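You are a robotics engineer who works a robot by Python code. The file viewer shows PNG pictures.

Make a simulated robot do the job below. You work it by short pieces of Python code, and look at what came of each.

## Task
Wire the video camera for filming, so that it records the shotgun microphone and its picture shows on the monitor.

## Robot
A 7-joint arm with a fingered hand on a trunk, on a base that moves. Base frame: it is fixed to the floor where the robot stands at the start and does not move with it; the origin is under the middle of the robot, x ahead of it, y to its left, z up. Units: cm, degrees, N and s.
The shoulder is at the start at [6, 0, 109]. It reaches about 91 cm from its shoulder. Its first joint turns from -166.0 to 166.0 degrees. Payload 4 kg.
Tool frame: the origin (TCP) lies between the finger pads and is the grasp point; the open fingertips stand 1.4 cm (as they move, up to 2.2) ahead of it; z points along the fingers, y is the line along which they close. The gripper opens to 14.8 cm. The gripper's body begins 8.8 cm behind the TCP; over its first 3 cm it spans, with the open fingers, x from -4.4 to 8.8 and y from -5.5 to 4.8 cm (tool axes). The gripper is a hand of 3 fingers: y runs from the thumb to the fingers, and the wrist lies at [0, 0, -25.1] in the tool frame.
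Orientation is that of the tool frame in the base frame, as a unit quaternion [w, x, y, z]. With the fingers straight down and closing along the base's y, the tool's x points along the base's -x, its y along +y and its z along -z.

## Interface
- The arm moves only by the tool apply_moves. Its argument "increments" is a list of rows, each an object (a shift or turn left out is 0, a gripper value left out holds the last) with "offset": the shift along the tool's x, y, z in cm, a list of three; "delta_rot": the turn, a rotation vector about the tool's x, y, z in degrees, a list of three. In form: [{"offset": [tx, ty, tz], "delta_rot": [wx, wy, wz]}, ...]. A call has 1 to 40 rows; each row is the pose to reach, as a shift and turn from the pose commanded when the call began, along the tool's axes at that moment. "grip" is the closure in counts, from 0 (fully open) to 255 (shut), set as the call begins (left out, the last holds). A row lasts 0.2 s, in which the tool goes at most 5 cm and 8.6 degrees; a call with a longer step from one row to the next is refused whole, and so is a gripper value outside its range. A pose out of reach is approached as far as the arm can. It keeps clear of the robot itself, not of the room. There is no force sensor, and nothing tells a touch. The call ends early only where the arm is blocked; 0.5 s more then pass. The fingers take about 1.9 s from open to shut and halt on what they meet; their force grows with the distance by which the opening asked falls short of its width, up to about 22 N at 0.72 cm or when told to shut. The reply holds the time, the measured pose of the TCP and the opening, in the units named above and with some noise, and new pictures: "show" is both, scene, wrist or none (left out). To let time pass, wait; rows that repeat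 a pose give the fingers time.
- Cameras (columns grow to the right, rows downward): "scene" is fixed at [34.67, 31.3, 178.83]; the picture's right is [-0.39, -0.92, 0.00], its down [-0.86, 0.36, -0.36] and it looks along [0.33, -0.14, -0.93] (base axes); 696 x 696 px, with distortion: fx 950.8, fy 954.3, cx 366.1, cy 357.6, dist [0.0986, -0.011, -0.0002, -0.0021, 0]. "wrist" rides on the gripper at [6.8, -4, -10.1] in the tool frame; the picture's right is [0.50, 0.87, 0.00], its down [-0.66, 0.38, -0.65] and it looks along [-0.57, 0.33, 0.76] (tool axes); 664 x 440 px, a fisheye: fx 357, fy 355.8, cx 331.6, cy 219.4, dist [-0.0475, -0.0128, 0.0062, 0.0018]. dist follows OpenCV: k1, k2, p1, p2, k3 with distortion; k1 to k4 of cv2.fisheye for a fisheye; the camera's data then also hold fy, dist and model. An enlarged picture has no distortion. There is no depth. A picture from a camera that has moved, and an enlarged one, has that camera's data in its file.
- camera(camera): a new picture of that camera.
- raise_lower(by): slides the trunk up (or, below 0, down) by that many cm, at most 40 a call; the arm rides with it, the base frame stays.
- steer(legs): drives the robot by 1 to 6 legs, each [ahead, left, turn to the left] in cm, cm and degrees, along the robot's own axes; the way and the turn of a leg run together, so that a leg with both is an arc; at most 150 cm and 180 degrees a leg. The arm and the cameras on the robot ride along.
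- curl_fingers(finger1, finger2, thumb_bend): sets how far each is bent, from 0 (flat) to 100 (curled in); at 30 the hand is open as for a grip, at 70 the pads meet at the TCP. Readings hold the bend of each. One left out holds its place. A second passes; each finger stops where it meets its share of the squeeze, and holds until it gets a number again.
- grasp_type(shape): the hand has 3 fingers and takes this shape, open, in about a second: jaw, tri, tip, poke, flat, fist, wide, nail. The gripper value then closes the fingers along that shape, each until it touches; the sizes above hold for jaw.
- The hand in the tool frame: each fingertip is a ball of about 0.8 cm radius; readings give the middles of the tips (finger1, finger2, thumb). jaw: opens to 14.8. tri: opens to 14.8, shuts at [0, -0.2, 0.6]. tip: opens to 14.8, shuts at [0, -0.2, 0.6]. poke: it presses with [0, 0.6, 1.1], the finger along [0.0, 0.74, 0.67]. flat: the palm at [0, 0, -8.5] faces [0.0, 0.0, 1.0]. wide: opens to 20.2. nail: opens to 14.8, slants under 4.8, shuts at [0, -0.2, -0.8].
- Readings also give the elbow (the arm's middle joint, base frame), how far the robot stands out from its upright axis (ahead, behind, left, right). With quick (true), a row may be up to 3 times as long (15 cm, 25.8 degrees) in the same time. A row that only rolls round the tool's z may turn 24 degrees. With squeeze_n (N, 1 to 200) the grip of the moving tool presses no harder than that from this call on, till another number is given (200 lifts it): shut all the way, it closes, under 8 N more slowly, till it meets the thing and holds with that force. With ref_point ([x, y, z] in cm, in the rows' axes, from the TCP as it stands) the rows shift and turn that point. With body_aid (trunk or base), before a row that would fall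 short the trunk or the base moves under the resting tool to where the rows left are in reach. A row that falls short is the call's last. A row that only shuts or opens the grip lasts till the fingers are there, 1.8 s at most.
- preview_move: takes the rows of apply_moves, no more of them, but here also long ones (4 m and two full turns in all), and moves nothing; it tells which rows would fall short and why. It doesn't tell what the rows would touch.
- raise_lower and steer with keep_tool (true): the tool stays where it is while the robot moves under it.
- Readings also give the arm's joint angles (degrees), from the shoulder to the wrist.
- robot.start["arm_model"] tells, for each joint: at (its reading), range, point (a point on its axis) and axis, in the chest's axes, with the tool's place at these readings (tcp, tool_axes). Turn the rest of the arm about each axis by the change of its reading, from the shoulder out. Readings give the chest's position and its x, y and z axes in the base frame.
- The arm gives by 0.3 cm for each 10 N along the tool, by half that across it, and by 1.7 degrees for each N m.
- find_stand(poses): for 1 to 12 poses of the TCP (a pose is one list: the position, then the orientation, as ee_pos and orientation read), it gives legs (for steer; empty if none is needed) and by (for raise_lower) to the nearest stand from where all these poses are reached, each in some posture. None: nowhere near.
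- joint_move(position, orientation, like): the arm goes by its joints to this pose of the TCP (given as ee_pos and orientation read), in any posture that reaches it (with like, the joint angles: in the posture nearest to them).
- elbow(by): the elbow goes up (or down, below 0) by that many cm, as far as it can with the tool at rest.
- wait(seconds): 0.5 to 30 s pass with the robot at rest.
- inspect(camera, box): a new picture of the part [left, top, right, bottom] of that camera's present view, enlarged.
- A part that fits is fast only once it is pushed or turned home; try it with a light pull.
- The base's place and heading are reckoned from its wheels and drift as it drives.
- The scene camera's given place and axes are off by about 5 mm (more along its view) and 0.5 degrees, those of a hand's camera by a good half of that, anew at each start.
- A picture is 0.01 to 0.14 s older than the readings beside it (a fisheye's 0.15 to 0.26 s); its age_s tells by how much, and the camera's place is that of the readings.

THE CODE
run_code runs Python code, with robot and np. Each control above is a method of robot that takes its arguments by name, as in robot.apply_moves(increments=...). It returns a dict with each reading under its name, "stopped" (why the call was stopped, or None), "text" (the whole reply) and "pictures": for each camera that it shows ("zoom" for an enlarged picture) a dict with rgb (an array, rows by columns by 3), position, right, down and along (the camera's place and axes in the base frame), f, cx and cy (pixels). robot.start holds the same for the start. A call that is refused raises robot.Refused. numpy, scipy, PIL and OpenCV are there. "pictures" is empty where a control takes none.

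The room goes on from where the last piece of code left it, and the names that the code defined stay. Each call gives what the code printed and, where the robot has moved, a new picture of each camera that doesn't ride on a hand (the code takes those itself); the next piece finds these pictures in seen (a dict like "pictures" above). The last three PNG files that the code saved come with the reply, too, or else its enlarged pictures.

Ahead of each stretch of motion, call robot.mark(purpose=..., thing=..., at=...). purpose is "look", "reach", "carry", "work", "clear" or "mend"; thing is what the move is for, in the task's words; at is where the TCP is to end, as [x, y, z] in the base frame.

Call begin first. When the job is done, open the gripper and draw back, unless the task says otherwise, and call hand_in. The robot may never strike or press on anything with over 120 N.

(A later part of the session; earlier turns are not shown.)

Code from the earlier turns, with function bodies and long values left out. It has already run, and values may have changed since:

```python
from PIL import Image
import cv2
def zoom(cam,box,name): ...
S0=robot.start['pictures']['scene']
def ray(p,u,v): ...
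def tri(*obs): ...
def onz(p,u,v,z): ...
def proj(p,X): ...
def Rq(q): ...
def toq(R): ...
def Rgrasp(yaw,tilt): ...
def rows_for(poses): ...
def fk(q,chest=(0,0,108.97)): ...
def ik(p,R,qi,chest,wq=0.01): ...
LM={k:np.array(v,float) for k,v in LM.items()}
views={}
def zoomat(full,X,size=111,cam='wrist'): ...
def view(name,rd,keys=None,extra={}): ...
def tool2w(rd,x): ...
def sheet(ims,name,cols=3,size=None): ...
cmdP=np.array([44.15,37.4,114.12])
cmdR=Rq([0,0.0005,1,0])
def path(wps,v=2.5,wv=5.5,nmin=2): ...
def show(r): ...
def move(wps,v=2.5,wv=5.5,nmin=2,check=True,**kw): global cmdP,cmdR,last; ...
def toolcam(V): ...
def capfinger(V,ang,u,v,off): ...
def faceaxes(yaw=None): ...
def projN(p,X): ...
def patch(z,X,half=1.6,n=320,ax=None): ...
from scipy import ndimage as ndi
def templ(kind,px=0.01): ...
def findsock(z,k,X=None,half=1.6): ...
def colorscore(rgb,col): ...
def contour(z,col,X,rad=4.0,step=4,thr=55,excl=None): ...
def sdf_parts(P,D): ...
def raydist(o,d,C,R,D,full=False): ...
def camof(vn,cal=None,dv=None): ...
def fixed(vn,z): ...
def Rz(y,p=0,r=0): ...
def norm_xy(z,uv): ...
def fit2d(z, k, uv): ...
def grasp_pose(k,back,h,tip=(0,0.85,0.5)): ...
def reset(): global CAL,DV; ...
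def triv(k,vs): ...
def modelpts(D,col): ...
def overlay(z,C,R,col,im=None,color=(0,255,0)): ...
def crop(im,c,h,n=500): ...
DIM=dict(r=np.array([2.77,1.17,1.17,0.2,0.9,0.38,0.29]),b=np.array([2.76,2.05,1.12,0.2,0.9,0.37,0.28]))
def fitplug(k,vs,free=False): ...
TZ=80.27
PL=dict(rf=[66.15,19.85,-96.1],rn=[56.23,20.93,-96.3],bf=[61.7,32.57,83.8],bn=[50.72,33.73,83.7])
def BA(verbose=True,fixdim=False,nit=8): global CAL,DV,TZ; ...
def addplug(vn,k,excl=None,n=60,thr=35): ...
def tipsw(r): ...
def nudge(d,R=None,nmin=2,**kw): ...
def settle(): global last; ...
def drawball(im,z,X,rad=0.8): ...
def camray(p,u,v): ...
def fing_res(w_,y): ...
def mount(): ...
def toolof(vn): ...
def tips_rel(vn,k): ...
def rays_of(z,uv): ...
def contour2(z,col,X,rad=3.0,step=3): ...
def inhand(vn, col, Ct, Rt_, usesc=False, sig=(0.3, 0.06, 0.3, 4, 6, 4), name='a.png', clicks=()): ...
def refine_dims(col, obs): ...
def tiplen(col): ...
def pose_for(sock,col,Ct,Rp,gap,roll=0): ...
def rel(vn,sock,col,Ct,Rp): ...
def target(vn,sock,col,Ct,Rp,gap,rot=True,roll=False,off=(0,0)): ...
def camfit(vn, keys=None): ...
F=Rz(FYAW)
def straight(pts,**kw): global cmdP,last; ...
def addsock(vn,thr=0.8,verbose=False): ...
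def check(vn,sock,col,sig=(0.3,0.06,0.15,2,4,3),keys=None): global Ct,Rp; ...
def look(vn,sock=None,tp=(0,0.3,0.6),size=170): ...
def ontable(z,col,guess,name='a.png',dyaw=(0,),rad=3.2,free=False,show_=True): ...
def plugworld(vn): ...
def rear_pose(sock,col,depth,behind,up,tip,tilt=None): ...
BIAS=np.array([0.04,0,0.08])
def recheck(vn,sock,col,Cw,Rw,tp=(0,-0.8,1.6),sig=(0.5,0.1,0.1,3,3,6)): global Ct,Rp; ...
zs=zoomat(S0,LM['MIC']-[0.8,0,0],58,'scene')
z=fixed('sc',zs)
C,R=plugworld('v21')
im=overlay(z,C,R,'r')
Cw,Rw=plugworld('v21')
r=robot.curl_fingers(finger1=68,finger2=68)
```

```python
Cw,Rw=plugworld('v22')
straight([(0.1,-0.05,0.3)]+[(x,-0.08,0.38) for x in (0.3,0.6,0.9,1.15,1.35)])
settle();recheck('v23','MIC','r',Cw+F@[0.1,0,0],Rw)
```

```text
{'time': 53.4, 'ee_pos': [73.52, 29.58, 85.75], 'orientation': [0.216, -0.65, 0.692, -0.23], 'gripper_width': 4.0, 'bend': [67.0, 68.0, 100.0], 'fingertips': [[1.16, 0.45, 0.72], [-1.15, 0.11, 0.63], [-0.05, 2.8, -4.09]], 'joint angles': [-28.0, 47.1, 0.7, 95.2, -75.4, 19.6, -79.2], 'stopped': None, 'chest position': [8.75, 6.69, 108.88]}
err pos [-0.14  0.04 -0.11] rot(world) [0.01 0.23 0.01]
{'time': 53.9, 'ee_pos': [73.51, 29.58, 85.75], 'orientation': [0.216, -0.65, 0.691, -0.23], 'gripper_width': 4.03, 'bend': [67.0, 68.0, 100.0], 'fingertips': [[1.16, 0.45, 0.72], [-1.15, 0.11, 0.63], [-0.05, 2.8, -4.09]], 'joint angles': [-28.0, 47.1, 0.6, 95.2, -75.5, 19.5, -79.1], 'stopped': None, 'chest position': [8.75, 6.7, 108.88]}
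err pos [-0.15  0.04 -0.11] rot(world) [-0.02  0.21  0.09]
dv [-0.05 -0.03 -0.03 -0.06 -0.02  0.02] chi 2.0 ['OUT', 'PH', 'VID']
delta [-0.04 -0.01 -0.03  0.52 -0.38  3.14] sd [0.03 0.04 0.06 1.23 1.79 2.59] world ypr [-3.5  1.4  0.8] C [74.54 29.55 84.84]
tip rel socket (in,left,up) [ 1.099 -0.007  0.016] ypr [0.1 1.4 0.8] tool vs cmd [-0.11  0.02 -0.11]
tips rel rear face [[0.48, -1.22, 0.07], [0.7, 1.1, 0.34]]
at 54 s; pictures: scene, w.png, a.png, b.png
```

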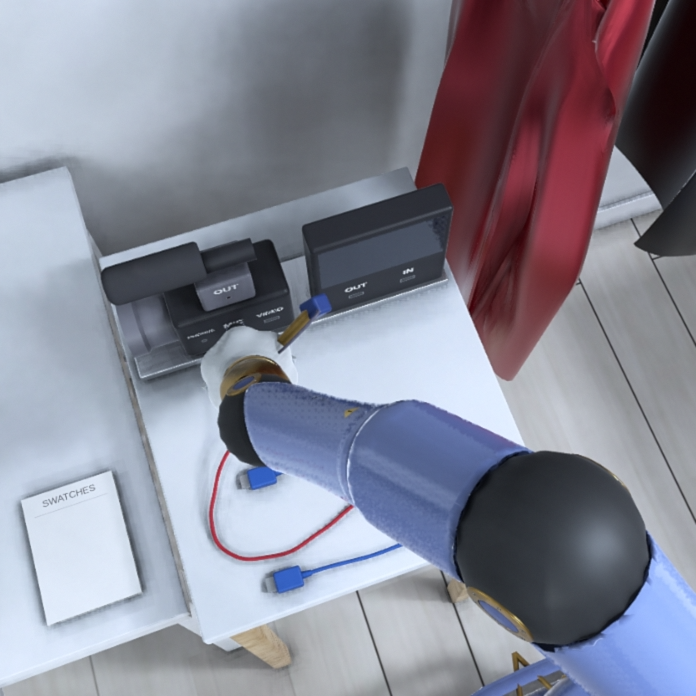

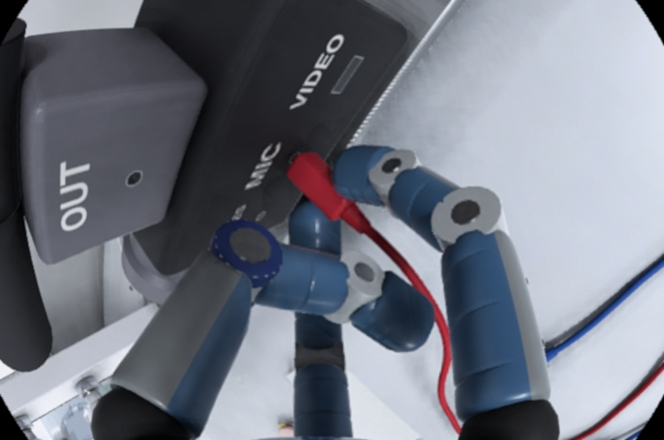

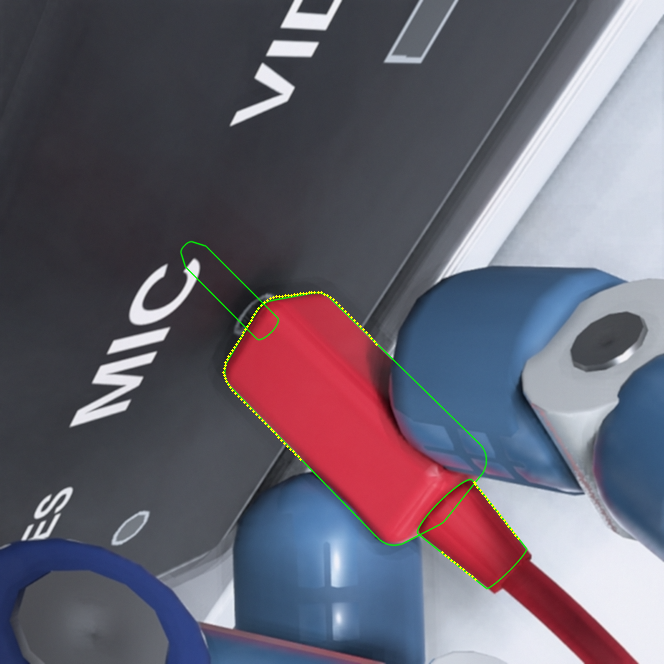

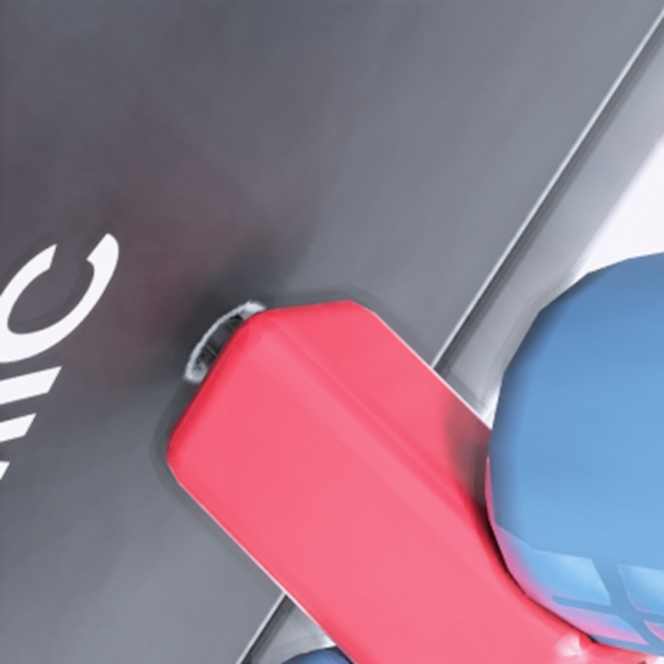

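```python
Cw,Rw=plugworld('v23')
straight([(-x,0,0) for x in (0.2,0.4,0.55)])
settle();recheck('v24','MIC','r',Cw,Rw)
```

```text
{'time': 55.0, 'ee_pos': [73.27, 29.55, 85.75], 'orientation': [0.217, -0.649, 0.691, -0.231], 'gripper_width': 4.08, 'bend': [68.0, 68.0, 100.0], 'fingertips': [[1.13, 0.25, 0.58], [-1.29, -0.09, 0.58], [-0.05, 2.8, -4.09]], 'joint angles': [-28.9, 46.7, -0.3, 96.3, -76.7, 19.1, -77.1], 'stopped': None, 'chest position': [8.8, 6.7, 108.88]}
err pos [ 0.16 -0.02 -0.11] rot(world) [0.   0.03 0.01]
{'time': 55.5, 'ee_pos': [73.26, 29.56, 85.75], 'orientation': [0.216, -0.65, 0.691, -0.23], 'gripper_width': 4.07, 'bend': [68.0, 68.0, 100.0], 'fingertips': [[1.23, 0.15, 0.6], [-1.29, -0.09, 0.58], [-0.05, 2.8, -4.09]], 'joint angles': [-28.9, 46.7, -0.3, 96.3, -76.7, 19.1, -77.2], 'stopped': None, 'chest position': [8.8, 6.7, 108.88]}
err pos [ 0.15 -0.01 -0.11] rot(world) [-0.02  0.21  0.09]
dv [-0.1   0.03 -0.1  -0.04  0.05  0.04] chi 6.6 ['OUT', 'PH']
delta [ 0.   -0.    0.02 -0.21  0.08  0.24] sd [0.04 0.04 0.07 1.15 1.84 2.5 ] world ypr [-3.7  1.4  1.1] C [74.54 29.54 84.86]
tip rel socket (in,left,up) [ 1.103 -0.019  0.032] ypr [-0.1  1.4  1.1] tool vs cmd [ 0.06 -0.04 -0.15]
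tips rel rear face [[0.27, -1.33, 0.28], [0.45, 1.19, 0.44]]
at 55 s; pictures: scene, w.png, a.png, b.png
```

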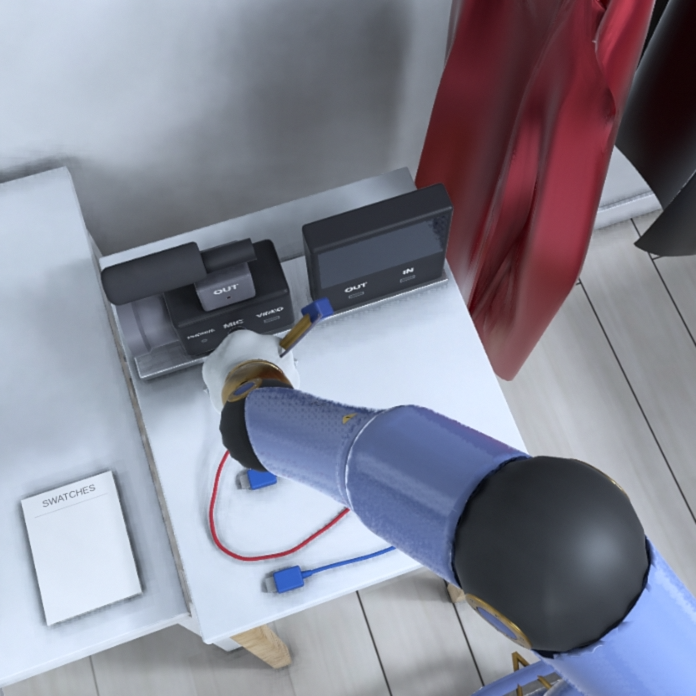

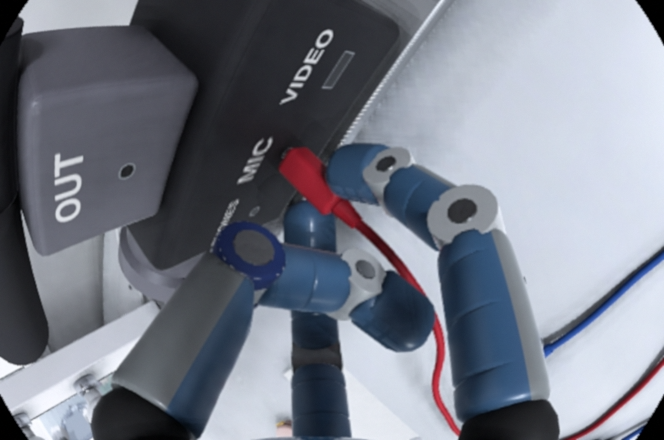

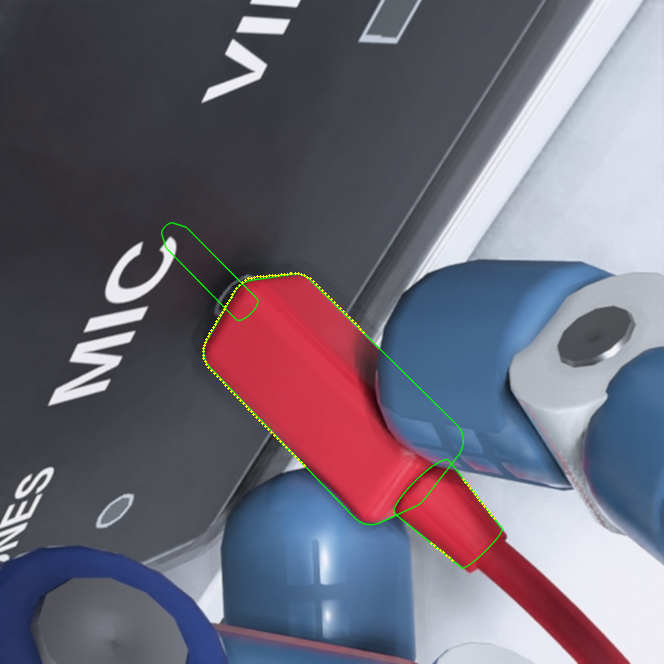

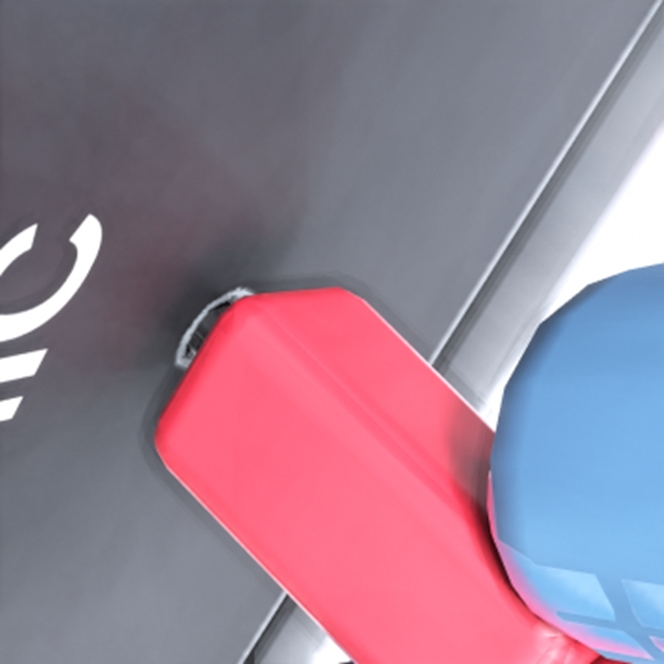

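```python
SH=[0.9,1.4,0.48]
def scz(X,size=116): return fixed('sc',zoomat(S0,X,size,'scene'))
for k,nm in(('bf','a.png'),('bn','b.png')):
    z=scz(LM[k]);print(k,np.round(PL[k],2));x=ontable(z,'b',PL[k],nm)
z=scz(np.array([64,32,81.]),200);Image.fromarray(z['rgb']).save('c.png')
```

```text
bf [61.27 32.49 83.83]
x,y,yaw,dz,pitch,roll [61.26 32.5  83.97  0.    0.01  0.01] n 83 / 119
bn [50.35 33.66 83.74]
x,y,yaw,dz,pitch,roll [50.34 33.67 83.91  0.    0.02  0.04] n 144 / 174
at 55 s; pictures: a.png, b.png, c.png
```

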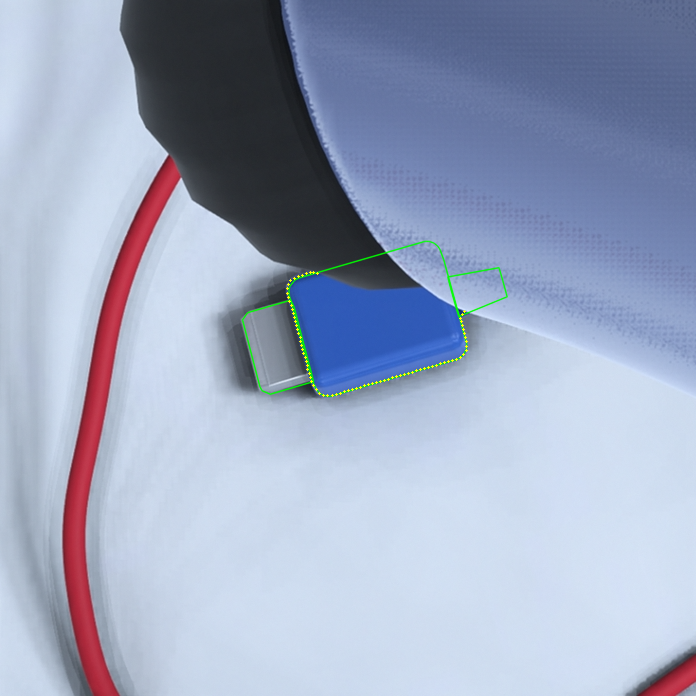

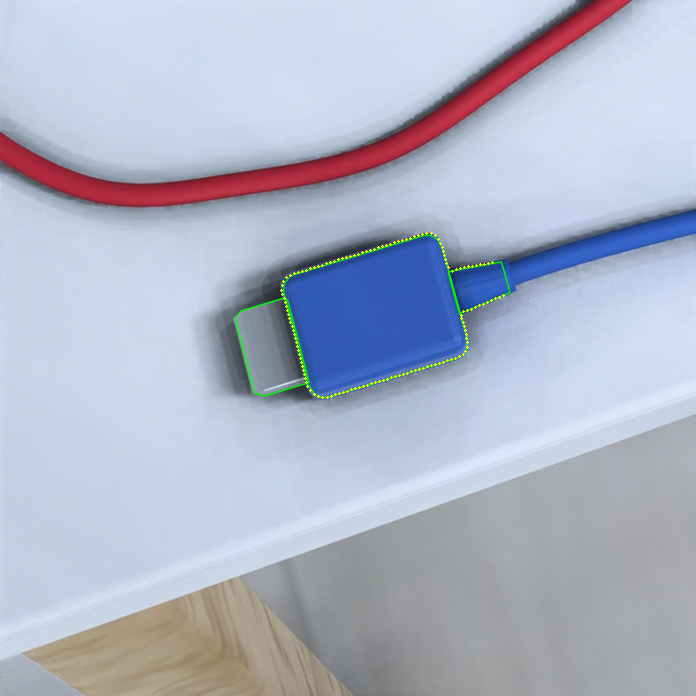

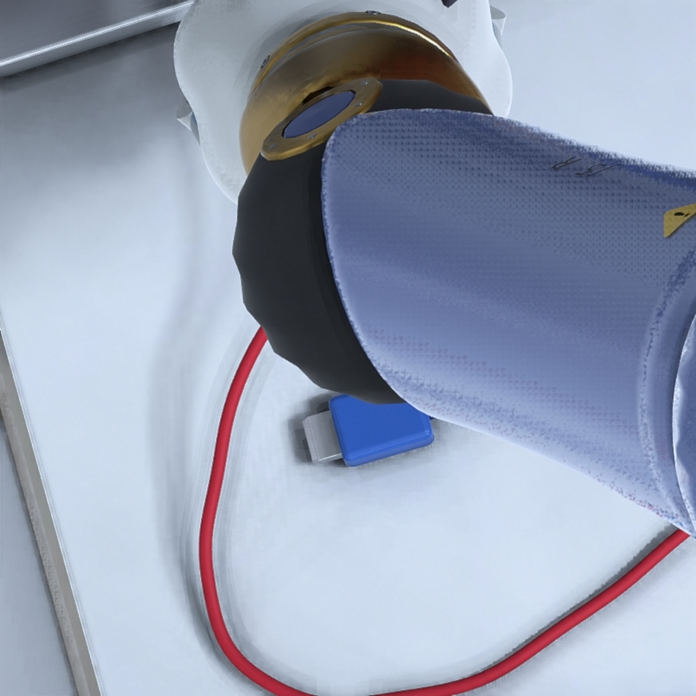

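```python
TILT=39
P,R=grasp_pose('bf',0.75,0.80+1.3,tip=(0,1.15,0.6));P=P+BIAS
wps=[(cmdP+F@np.array([-2.0,0,3.2]),Rgrasp(2,38)),(np.array([65.5,30.5,89.8]),Rgrasp(48,39)),(P+[0.3,-0.2,3.0],Rgrasp(80,39)),(P,R)]
ps=path(wps);print(len(ps),robot.preview_move(increments=rows_for(ps))['text'])
t=robot.preview_move(increments=rows_for(ps));print(t.keys())
```

```text
22 every row is in reach
fingertips at the last pose, as now bent (base frame): [[62.4, 32.4, 82.7], [60.0, 32.9, 82.9], [60.7, 27.6, 84.7]]
dict_keys(['stopped', 'text', 'every row is in reach', 'fingertips at the last pose, as now bent (base frame)', 'pictures'])
at 55 s; pictures: scene
```

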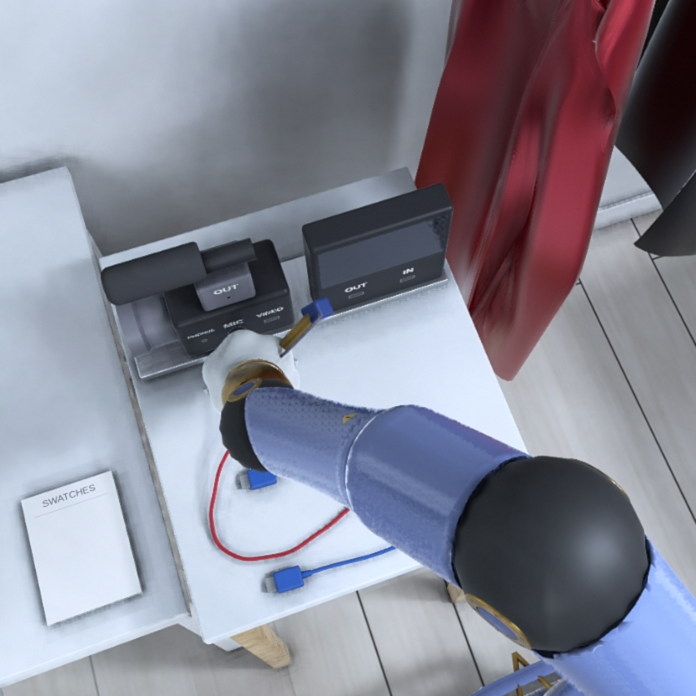

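```python
robot.mark(purpose='clear',thing='red plug in camera MIC',at=[float(v) for v in wps[0][0]])
r=robot.curl_fingers(finger1=61,finger2=61);last=r;show(r)
robot.mark(purpose='reach',thing='blue video cable plug',at=[float(v) for v in P-[0,0,1.3]])
r=move(wps)
settle()
V=look('b1',tp=(0,1,1.5))
x=ontable(fixed('b1',V['z']['t']),'b',PL['bf'],'a.png')
```

```text
{'time': 56.7, 'ee_pos': [73.06, 29.56, 85.84], 'orientation': [0.216, -0.65, 0.691, -0.23], 'gripper_width': 3.94, 'bend': [61.0, 61.0, 100.0], 'fingertips': [[1.99, 1.24, 0.46], [-2.14, 1.18, 0.66], [0.03, 2.71, -4.29]], 'joint angles': [-28.9, 46.6, -0.3, 96.4, -76.6, 19.1, -77.2], 'stopped': None, 'chest position': [8.77, 6.69, 108.88]}
err pos [-0.05 -0.01 -0.02] rot(world) [-0.02  0.21  0.09]
{'time': 61.6, 'ee_pos': [61.26, 32.36, 83.24], 'orientation': [-0.334, 0.941, -0.05, 0.018], 'gripper_width': 3.7, 'bend': [61.0, 61.0, 99.0], 'fingertips': [[1.99, 1.24, 0.46], [-2.14, 1.18, 0.66], [-0.02, 2.82, -3.8]], 'joint angles': [11.1, 51.8, 30.6, 104.4, -141.0, -23.0, -112.3], 'stopped': None, 'chest position': [8.76, 6.68, 108.85]}
err pos [-0.03  0.1  -0.12] rot(world) [ 0.08 -0.04  0.08]
{'time': 62.1, 'ee_pos': [61.27, 32.36, 83.26], 'orientation': [-0.332, 0.942, -0.051, 0.018], 'gripper_width': 3.68, 'bend': [61.0, 61.0, 100.0], 'fingertips': [[1.99, 1.24, 0.46], [-2.14, 1.18, 0.66], [-0.02, 2.82, -3.8]], 'joint angles': [11.1, 51.7, 30.6, 104.5, -141.0, -23.0, -112.3], 'stopped': None, 'chest position': [8.77, 6.68, 108.85]}
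err pos [-0.02  0.1  -0.1 ] rot(world) [-0.17  0.02 -0.03]
x,y,yaw,dz,pitch,roll [61.3  32.63 84.02  0.02  0.01  0.  ] n 132 / 171
at 62 s; pictures: scene, w.png, a.png
```

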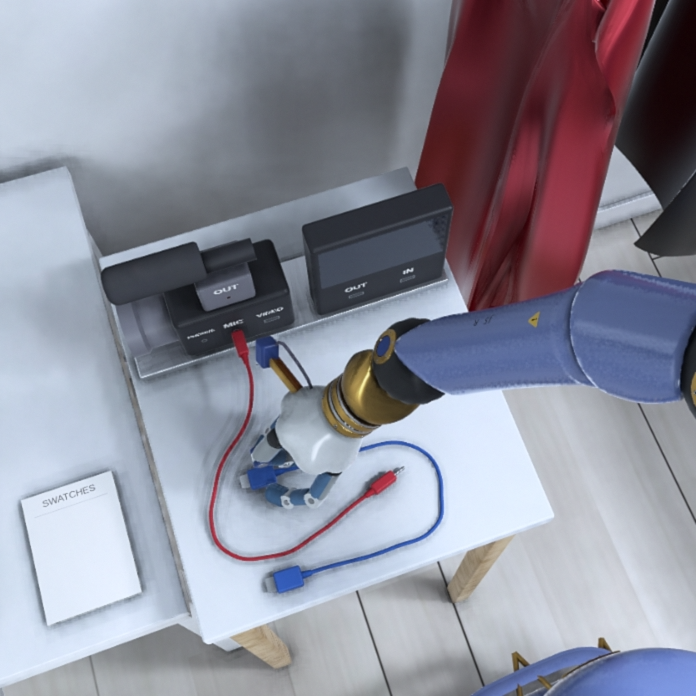

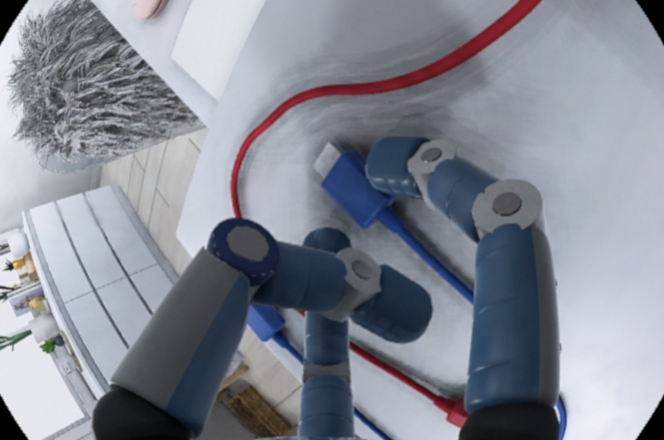

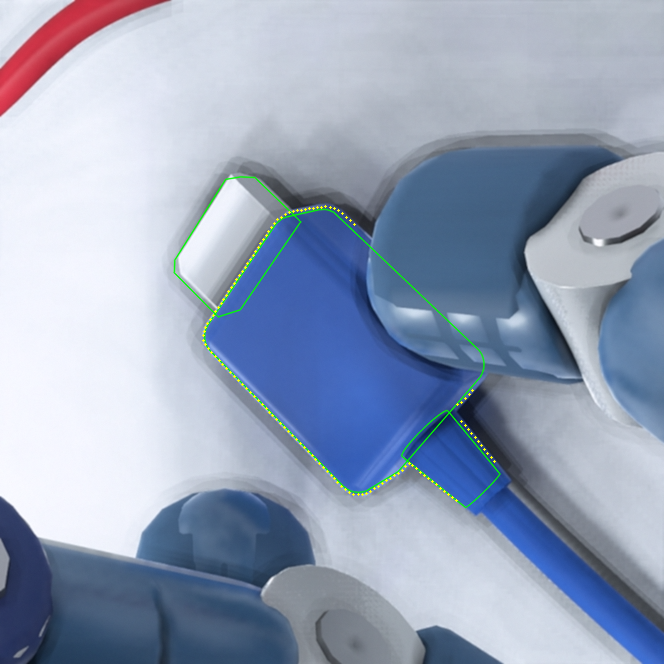

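```python
views['b1']['z']['bf']=views['b1']['z']['t']
LM['bf']=np.array([PL['bf'][0],PL['bf'][1],TZ+0.58])
refine_dims('b',[('b1','t','bf'),('v3b','bf','bf'),('sc','bf','bf'),('sc','bn','bn'),('v2','bn','bn'),('v1','bf','bf'),('v1','bn','bn')])
x=ontable(fixed('b1',V['z']['t']),'b',PL['bf'],'a.png',free=True)
x=ontable(fixed('b1',V['z']['t']),'b',PL['bf'],'a.png')
PL['b1']=x[:3];print(tips_rel('b1','b1').round(2), toolof('b1')[0]-cmdP)
Pw,Rw=toolof('b1')
z=zoomat(V['full'],np.array([x[0],x[1]+1.5,TZ+.6]),60);zf=fixed('b1',z);Image.fromarray(overlay(zf,np.array([x[0],x[1],TZ+DIM['b'][2]/2]),Rz(x[2]),'b')).save('b.png');V['z']['shell']=z
```

```text
[ 2.743  2.022  1.131  0.227  0.359  0.271  0.064  0.106  0.09   0.078 -0.027 -0.005  0.015  0.21   0.002  0.004  0.    -0.039  0.001  0.003  0.002  0.071
 -0.005 -0.003  0.014  0.111  0.008 -0.02  -0.019  0.032 -0.001 -0.01  -0.022  0.022] [0.007 0.006 0.029 0.015 0.008 0.009] 63.80595771024671 663
x,y,yaw,dz,pitch,roll [61.38 32.57 84.2   0.17  0.45  0.54] n 133 / 171
x,y,yaw,dz,pitch,roll [61.29 32.63 84.07  0.02  0.02  0.  ] n 132 / 171
[[-0.96 -2.06  2.18]
 [-0.77  2.07  2.06]
 [-4.85 -0.03  4.51]] [ 0.04507759  0.09636405 -0.05476237]
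at 62 s; pictures: a.png, b.png
```

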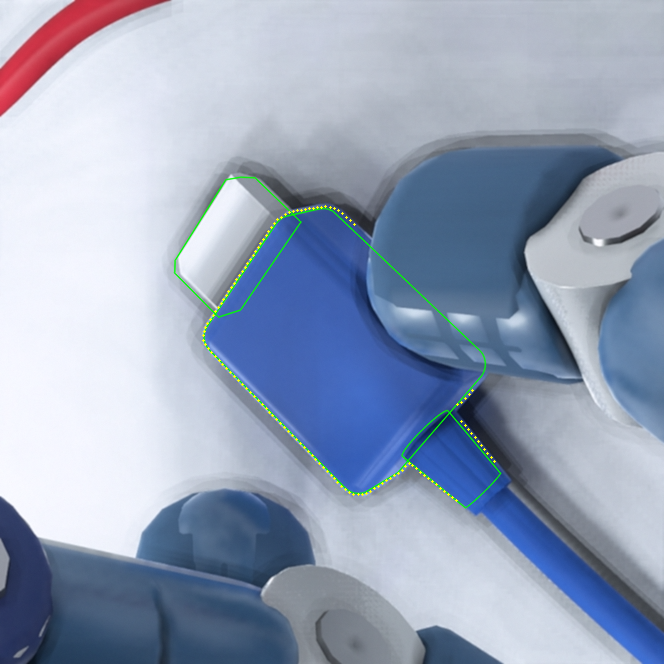

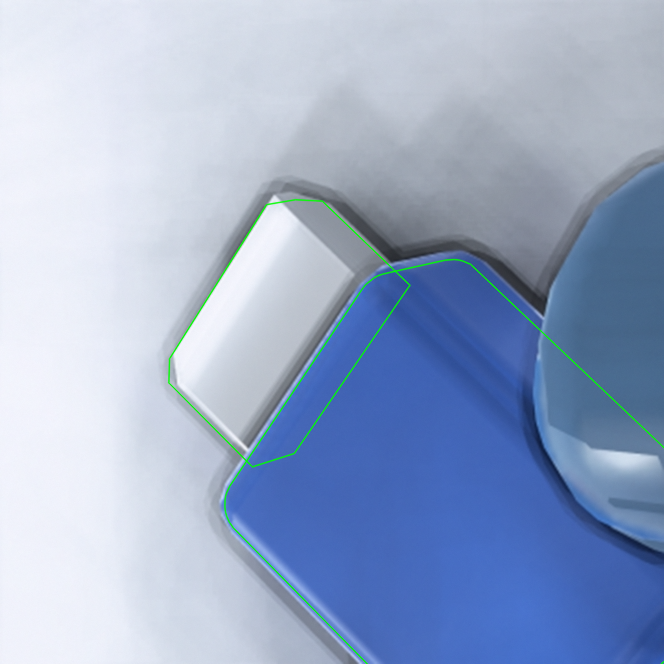

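```python
f=Rz(PL['b1'][2])[:,0]
r=move([(cmdP+0.08*f+[0,0,-1.36],cmdR)],v=0.6)
settle()
V=look('b2',tp=(0,0.6,1.0),size=170)
x=ontable(fixed('b2',V['z']['t']),'b',PL['b1'],'b.png',free=True);print(toolof('b2')[0]-cmdP);PL['b2']=x[:3];print(tips_rel('b2','b2').round(2))
r=robot.curl_fingers(finger1=100,finger2=100);last=r;show(r)
V=look('b3',tp=(0,0.3,1.0),size=170)
x=ontable(fixed('b3',V['z']['t']),'b',PL['b1'],'a.png',free=True);PL['b3']=x[:3];print(tips_rel('b3','b3').round(2))
```

```text
{'time': 63.1, 'ee_pos': [61.27, 32.37, 82.09], 'orientation': [-0.333, 0.942, -0.051, 0.018], 'gripper_width': 3.66, 'bend': [61.0, 61.0, 100.0], 'fingertips': [[2.08, 1.07, 0.54], [-2.14, 1.16, 0.64], [-0.02, 2.82, -3.8]], 'joint angles': [11.2, 53.6, 30.8, 104.0, -141.0, -21.9, -113.5], 'stopped': None, 'chest position': [8.75, 6.67, 108.85]}
err pos [-0.02  0.03  0.09] rot(world) [-0.06  0.01 -0.02]
{'time': 63.6, 'ee_pos': [61.18, 32.2, 82.13], 'orientation': [-0.333, 0.942, -0.051, 0.018], 'gripper_width': 3.7, 'bend': [61.0, 61.0, 99.0], 'fingertips': [[2.07, 1.17, 0.73], [-2.11, 1.19, 0.71], [-0.02, 2.82, -3.8]], 'joint angles': [11.2, 53.4, 30.8, 104.1, -141.0, -22.0, -113.3], 'stopped': None, 'chest position': [8.73, 6.67, 108.85]}
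err pos [-0.11 -0.14  0.13] rot(world) [-0.06  0.01 -0.02]
x,y,yaw,dz,pitch,roll [61.31 32.37 84.34  0.1   1.04  0.42] n 112 / 138
[-0.04683458 -0.22706727  0.19981744]
[[-0.74 -2.03  0.91]
 [-0.73  2.15  0.91]
 [-4.85  0.1   3.4 ]]
{'time': 64.6, 'ee_pos': [61.28, 32.42, 82.06], 'orientation': [-0.333, 0.942, -0.051, 0.019], 'gripper_width': 3.79, 'bend': [64.0, 63.0, 100.0], 'fingertips': [[1.77, 0.8, 0.79], [-1.69, 0.79, 0.8], [-0.02, 2.82, -3.8]], 'joint angles': [11.2, 53.5, 30.8, 104.1, -141.0, -21.8, -113.5], 'stopped': None, 'chest position': [8.74, 6.66, 108.85]}
err pos [-0.01  0.08  0.06] rot(world) [-0.07 -0.1  -0.06]
x,y,yaw,dz,pitch,roll [61.45 32.82 84.94  0.05  0.05 -0.37] n 96 / 139
[[-0.7  -1.8   0.93]
 [-0.61  1.66  0.93]
 [-5.11  0.09  3.23]]
at 65 s; pictures: scene, b.png, w.png, a.png
```

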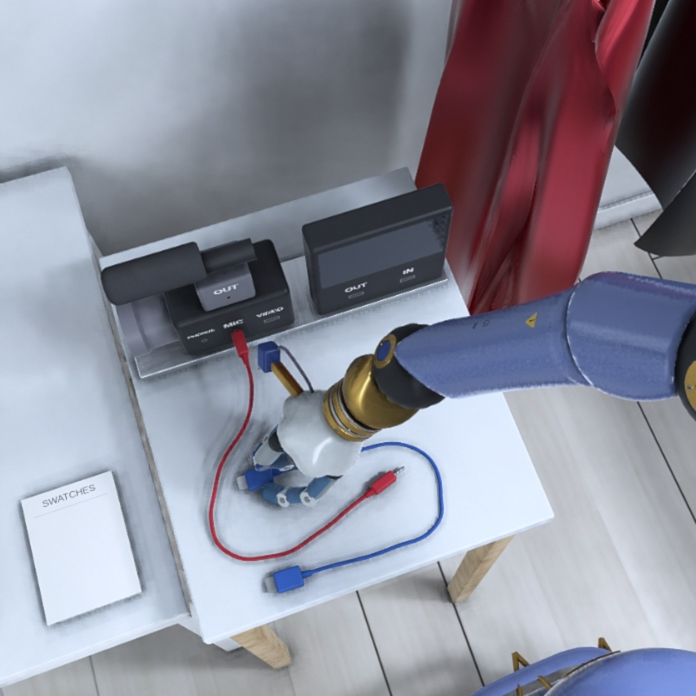

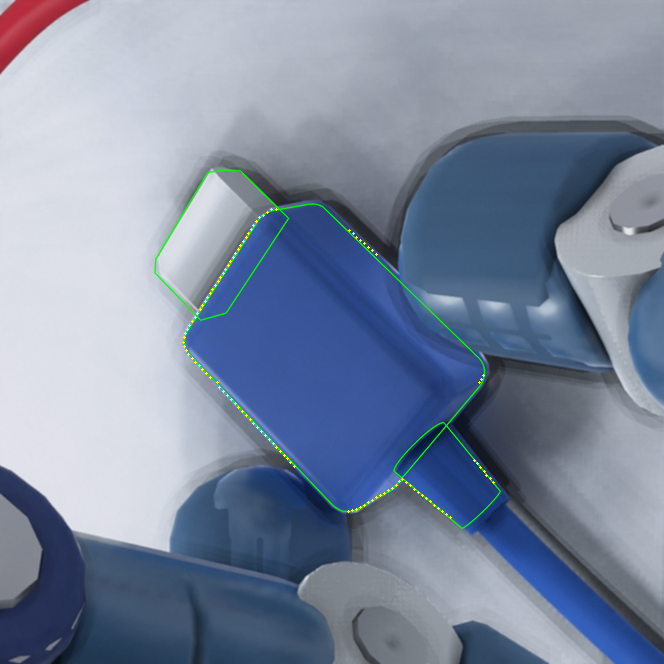

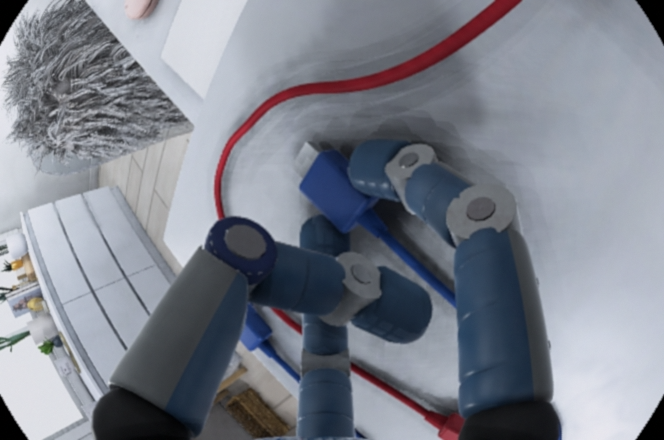

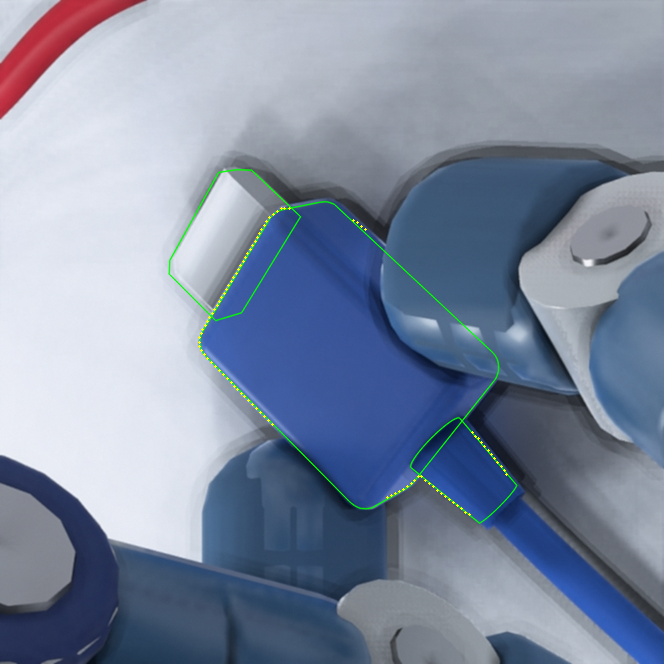

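```python
def contour2(z,col,X,rad=3.0,step=3):
    a=ndi.gaussian_filter(z['rgb'].astype(np.float32),(0.8,0.8,0));pxcm=z['f']/((X-z['position'])@z['along'])
    if col=='r': m=a[...,0]-a[...,1];thr=42
    else:
        m=a[...,2]-2*a[...,1]+a[...,0];c=projN(z,X);yy,xx=np.mgrid[:m.shape[0],:m.shape[1]];v=m[(np.hypot(xx-c[0],yy-c[1])<1.3*pxcm)&(m>25)];thr=0.5*(np.median(v)+3) if len(v) else 25
    mask=cv2.morphologyEx((m>thr).astype(np.uint8),cv2.MORPH_OPEN,np.ones((3,3),np.uint8))
    cs,_=cv2.findContours(mask,cv2.RETR_EXTERNAL,cv2.CHAIN_APPROX_NONE);gy,gx=np.gradient(ndi.gaussian_filter(mask.astype(np.float32),2))
    fing=((a[...,1]-a[...,0]>12)&(a[...,2]-a[...,1]>12)&(a[...,2]<195)&((a[...,2]-a[...,1])<(1.6*(a[...,1]-a[...,0])))&(a[...,2]>1.35*a[...,0])).astype(np.uint8)
    fing=cv2.morphologyEx(fing,cv2.MORPH_OPEN,np.ones((13,13),np.uint8));dist=cv2.distanceTransform(1-fing,cv2.DIST_L2,3)
    c=projN(z,X);H,W=mask.shape;out=[]
    for cc in cs:
        if len(cc)<60: continue
        for u,v in cc[::step,0]:
            if np.hypot(u-c[0],v-c[1])>rad*pxcm or min(u,v,W-1-u,H-1-v)<8 or dist[v,u]<0.2*pxcm: continue
            n=-np.array([gx[v,u],gy[v,u]]);out.append(np.array([u,v])+0.5*n/(np.linalg.norm(n)+1e-9))
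    return np.array(out)
r=robot.curl_fingers(finger1=100,finger2=100);last=r;show(r)
V=look('b4',tp=(0,0.3,1.0),size=170)
LM['bf']=np.array([PL['bf'][0],PL['bf'][1],TZ+0.58])
PL['b1']=np.array([61.3,32.55,84.0]);LM['b1']=np.array([61.3,32.55,TZ+0.58])
refine_dims('b',[('b1','t','b1'),('b2','t','b1'),('v3b','bf','bf'),('sc','bf','bf'),('sc','bn','bn'),('v2','bn','bn')]);del LM['b1']
x=ontable(fixed('b2',views['b2']['z']['t']),'b',PL['b1'],'b.png',free=True)
x=ontable(fixed('b4',V['z']['t']),'b',PL['b3'],'a.png',free=True);PL['b4']=x[:3];print(tips_rel('b4','b4').round(2))
```

```text
{'time': 65.8, 'ee_pos': [61.2, 32.39, 81.85], 'orientation': [-0.332, 0.942, -0.051, 0.018], 'gripper_width': 3.81, 'bend': [65.0, 65.0, 99.0], 'fingertips': [[1.56, 0.52, 0.65], [-1.52, 0.5, 0.73], [-0.02, 2.82, -3.8]], 'joint angles': [11.2, 53.8, 30.8, 104.0, -140.9, -21.7, -113.5], 'stopped': None, 'chest position': [8.77, 6.69, 108.84]}
err pos [-0.09  0.05 -0.15] rot(world) [-0.17  0.02 -0.03]
[ 2.777  2.07   1.203  0.245  0.387  0.285  0.041  0.044  0.061 -0.072 -0.007 -0.168  0.032 -0.088 -0.011 -0.004 -0.001  0.145  0.007  0.01  -0.008  0.017
  0.003  0.008 -0.006  0.005  0.002 -0.003 -0.008  0.105] [0.007 0.006 0.023 0.014 0.008 0.008] 48.53367415261653 667
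x,y,yaw,dz,pitch,roll [61.32 32.37 84.37  0.05  1.01  0.35] n 162 / 198
x,y,yaw,dz,pitch,roll [61.44 33.16 84.56  0.18 -1.02  0.5 ] n 117 / 178
[[-0.79 -1.57  1.09]
 [-0.68  1.51  1.03]
 [-5.35  0.08  3.1 ]]
at 66 s; pictures: scene, w.png, b.png, a.png
```

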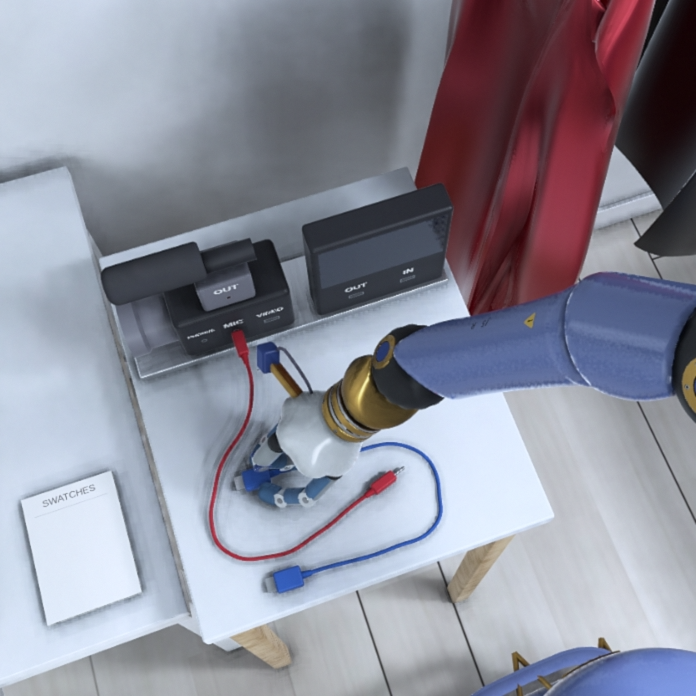

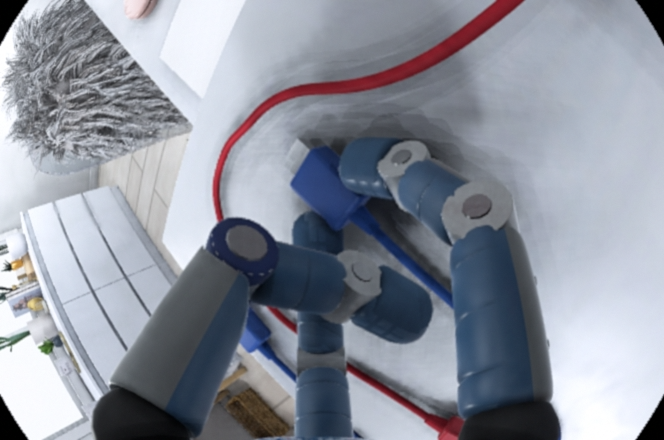

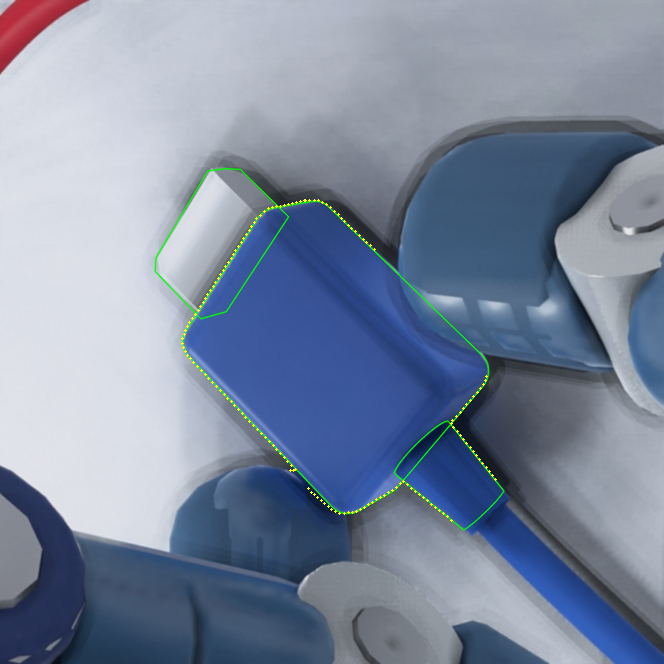

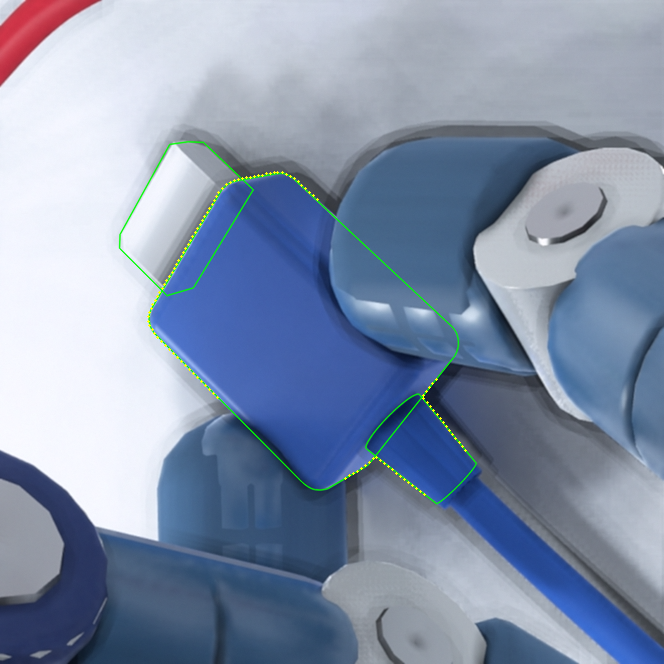

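```python
P,Rt=toolof('b4');Ct=Rt.T@(np.array([x[0],x[1],TZ+0.6+x[3]])-P);Rp=Rt.T@Rz(x[2],x[4],x[5]);print(Ct)
P,R=pose_for('IN','b',Ct,Rp,1.1,0);P=P+BIAS;print(P)
robot.mark(purpose='carry',thing='blue video cable plug to monitor IN',at=[float(v) for v in P])
wps=[(np.array([61.7,31.0,85.5]),Rgrasp(79,39)),(np.array([66,21.5,87.5]),Rgrasp(42,39)),(np.array([70,12.5,86]),Rgrasp(6,39)),(P,R)]
r=move(wps,v=2.2,wv=5)
settle()
def check(vn,sock,col,sig=(0.3,0.06,0.15,2,4,3),keys=None,tp=(0,-0.2,1.0)):
    global Ct,Rp
    V=look(vn,sock,tp=tp);addsock(vn);camfit(vn,keys)
    Ct,Rp=inhand(vn,col,Ct,Rp,False,sig=sig);print('in hand',Ct.round(2))
    e,a=rel(vn,sock,col,Ct,Rp)
    z=zoomat(V['full'],LM[sock]-[0.5,0,0],80);V['z']['close']=z;Image.fromarray(z['rgb']).save('b.png');return e,a
check('b5','IN','b',sig=(0.2,0.06,0.15,3,4,4))
```

```text
[-0.01719026  0.11983375  1.37138542]
[70.81943416 10.18142618 85.41045132]
{'time': 71.0, 'ee_pos': [70.74, 10.25, 85.45], 'orientation': [0.218, -0.644, 0.693, -0.241], 'gripper_width': 3.8, 'bend': [65.0, 65.0, 100.0], 'fingertips': [[1.56, 0.52, 0.65], [-1.52, 0.5, 0.73], [-0.02, 2.82, -3.8]], 'joint angles': [38.0, 57.9, 57.2, 116.4, -121.1, 45.5, -78.3], 'stopped': None, 'chest position': [8.76, 6.85, 108.77]}
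err pos [-0.08  0.07  0.04] rot(world) [0.08 0.   0.08]
{'time': 71.5, 'ee_pos': [70.66, 10.16, 85.34], 'orientation': [0.218, -0.644, 0.693, -0.241], 'gripper_width': 3.8, 'bend': [65.0, 65.0, 100.0], 'fingertips': [[1.56, 0.52, 0.65], [-1.52, 0.5, 0.73], [-0.02, 2.82, -3.8]], 'joint angles': [38.0, 57.9, 57.2, 116.4, -121.3, 45.5, -78.3], 'stopped': None, 'chest position': [8.77, 6.85, 108.77]}
err pos [-0.16 -0.02 -0.07] rot(world) [0.08 0.   0.08]
dv [0. 0. 0. 0. 0. 0.] chi 0.0 []
delta [ 0.01  0.02 -0.04 -0.12 -1.54  0.06] sd [0.02 0.03 0.04 0.83 1.49 2.02] world ypr [-3.7 -1.6 -0. ] C [71.57 10.26 84.1 ]
in hand [-0.04  0.14  1.41]
tip rel socket (in,left,up) [-1.069  0.123 -0.011] ypr [-0.1 -1.6 -0. ] tool vs cmd [-0.01  0.11 -0.11]
at 71 s; pictures: scene, w.png, a.png, b.png
```

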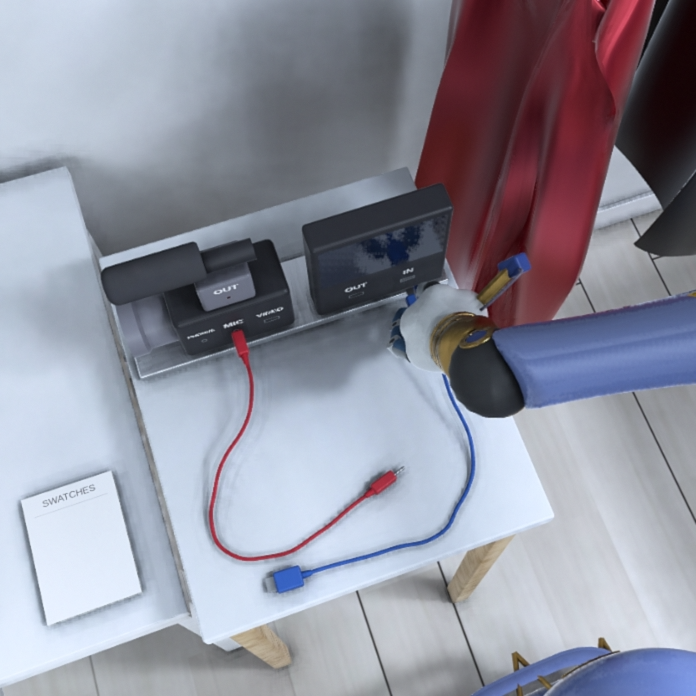

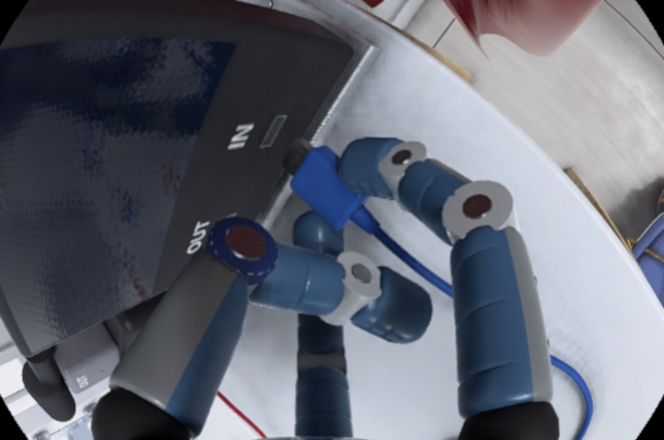

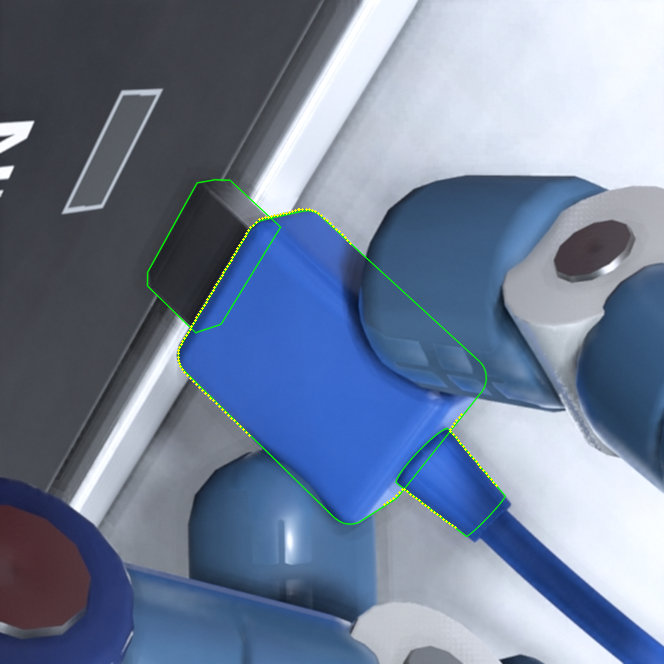

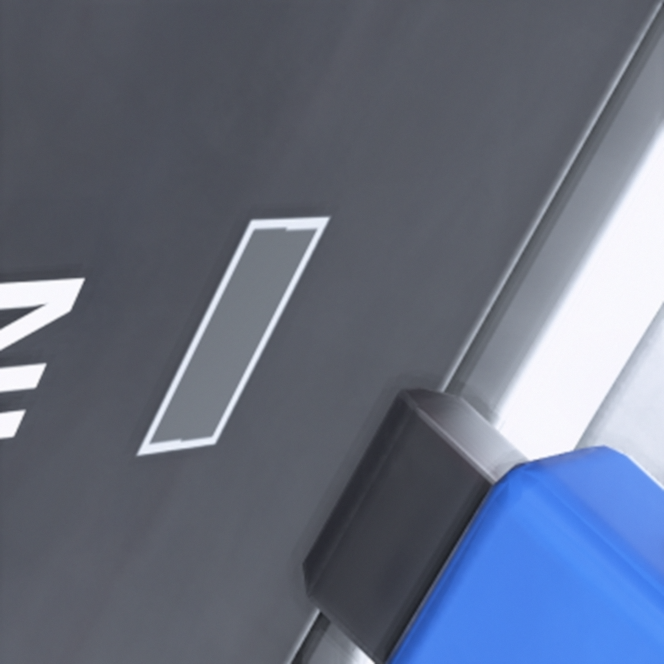

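```python
V=views['b5']
TX={};FA=faceaxes()
for k,s_ in(('TIN','IN'),('TOUT','MOUT')):
    X=LM[s_]+[0,0,2.0];z=scz(X-[0,0,1],100)
    xy,sc,ab=findsock(z,s_);print(s_,sc,ab)
    Xs=LM[s_]+ab[0]*FA[1]+ab[1]*FA[2]
    TX[k]=(patch(z,Xs+[0,0,2.0],1.7,340).astype(np.float32).mean(2)[70:270],X)
def findtext(z,k):
    T,X=TX[k];g=patch(z,X,2.3,460).astype(np.float32).mean(2);
    bl=lambda a:ndi.gaussian_filter(a,3)
    m=cv2.matchTemplate(bl(g),bl(T),cv2.TM_CCOEFF_NORMED);j,i=np.unravel_index(m.argmax(),m.shape)
    a=(i+(T.shape[1]-1)/2-229.5)*0.01;b=(j+(T.shape[0]-1)/2-229.5)*0.01;uv=projN(z,X+a*FA[1]+b*FA[2])
    return np.array([(uv[0]-z['cx'])/z['f'],(uv[1]-z['cy'])/z['f']]),float(m.max()),(round(a,3),round(b,3)),g
ims=[]
for k in TX:
    z=fixed('b5',zoomat(V['full'],TX[k][1],111));xy,sc,ab,g=findtext(z,k);print(k,sc,ab);V['z'][k]=z
    T=np.zeros((460,460));T[130:330,60:400]=TX[k][0];ims+=[np.dstack([T]*3).astype(np.uint8),np.dstack([g]*3).astype(np.uint8)]
print(findsock(fixed('b5',V['z']['IN']),'IN'))
ims+=[patch(fixed('b5',V['z']['IN']),LM['IN'],1.15,460),patch(fixed('v16',views['v16']['z']['VID']),LM['VID'],1.15,460),patch(fixed('v8',views['v8']['z']['VID']),LM['VID'],1.15,460),patch(fixed('v14',views['v14']['z']['VID']),LM['VID'],1.15,460)]
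sheet(ims,'a.png',4)
```

```text
IN 0.8641106486320496 (np.float64(-0.007), np.float64(-0.007))
MOUT 0.909437358379364 (np.float64(0.005), np.float64(0.013))
TIN 0.9869757890701294 (np.float64(0.04), np.float64(-0.15))
TOUT 0.9273767471313477 (np.float64(0.16), np.float64(-0.15))
(array([-0.16858442, -0.25472759]), 0.7967090010643005, (np.float64(0.061), np.float64(-0.186)))
at 71 s; pictures: a.png
```

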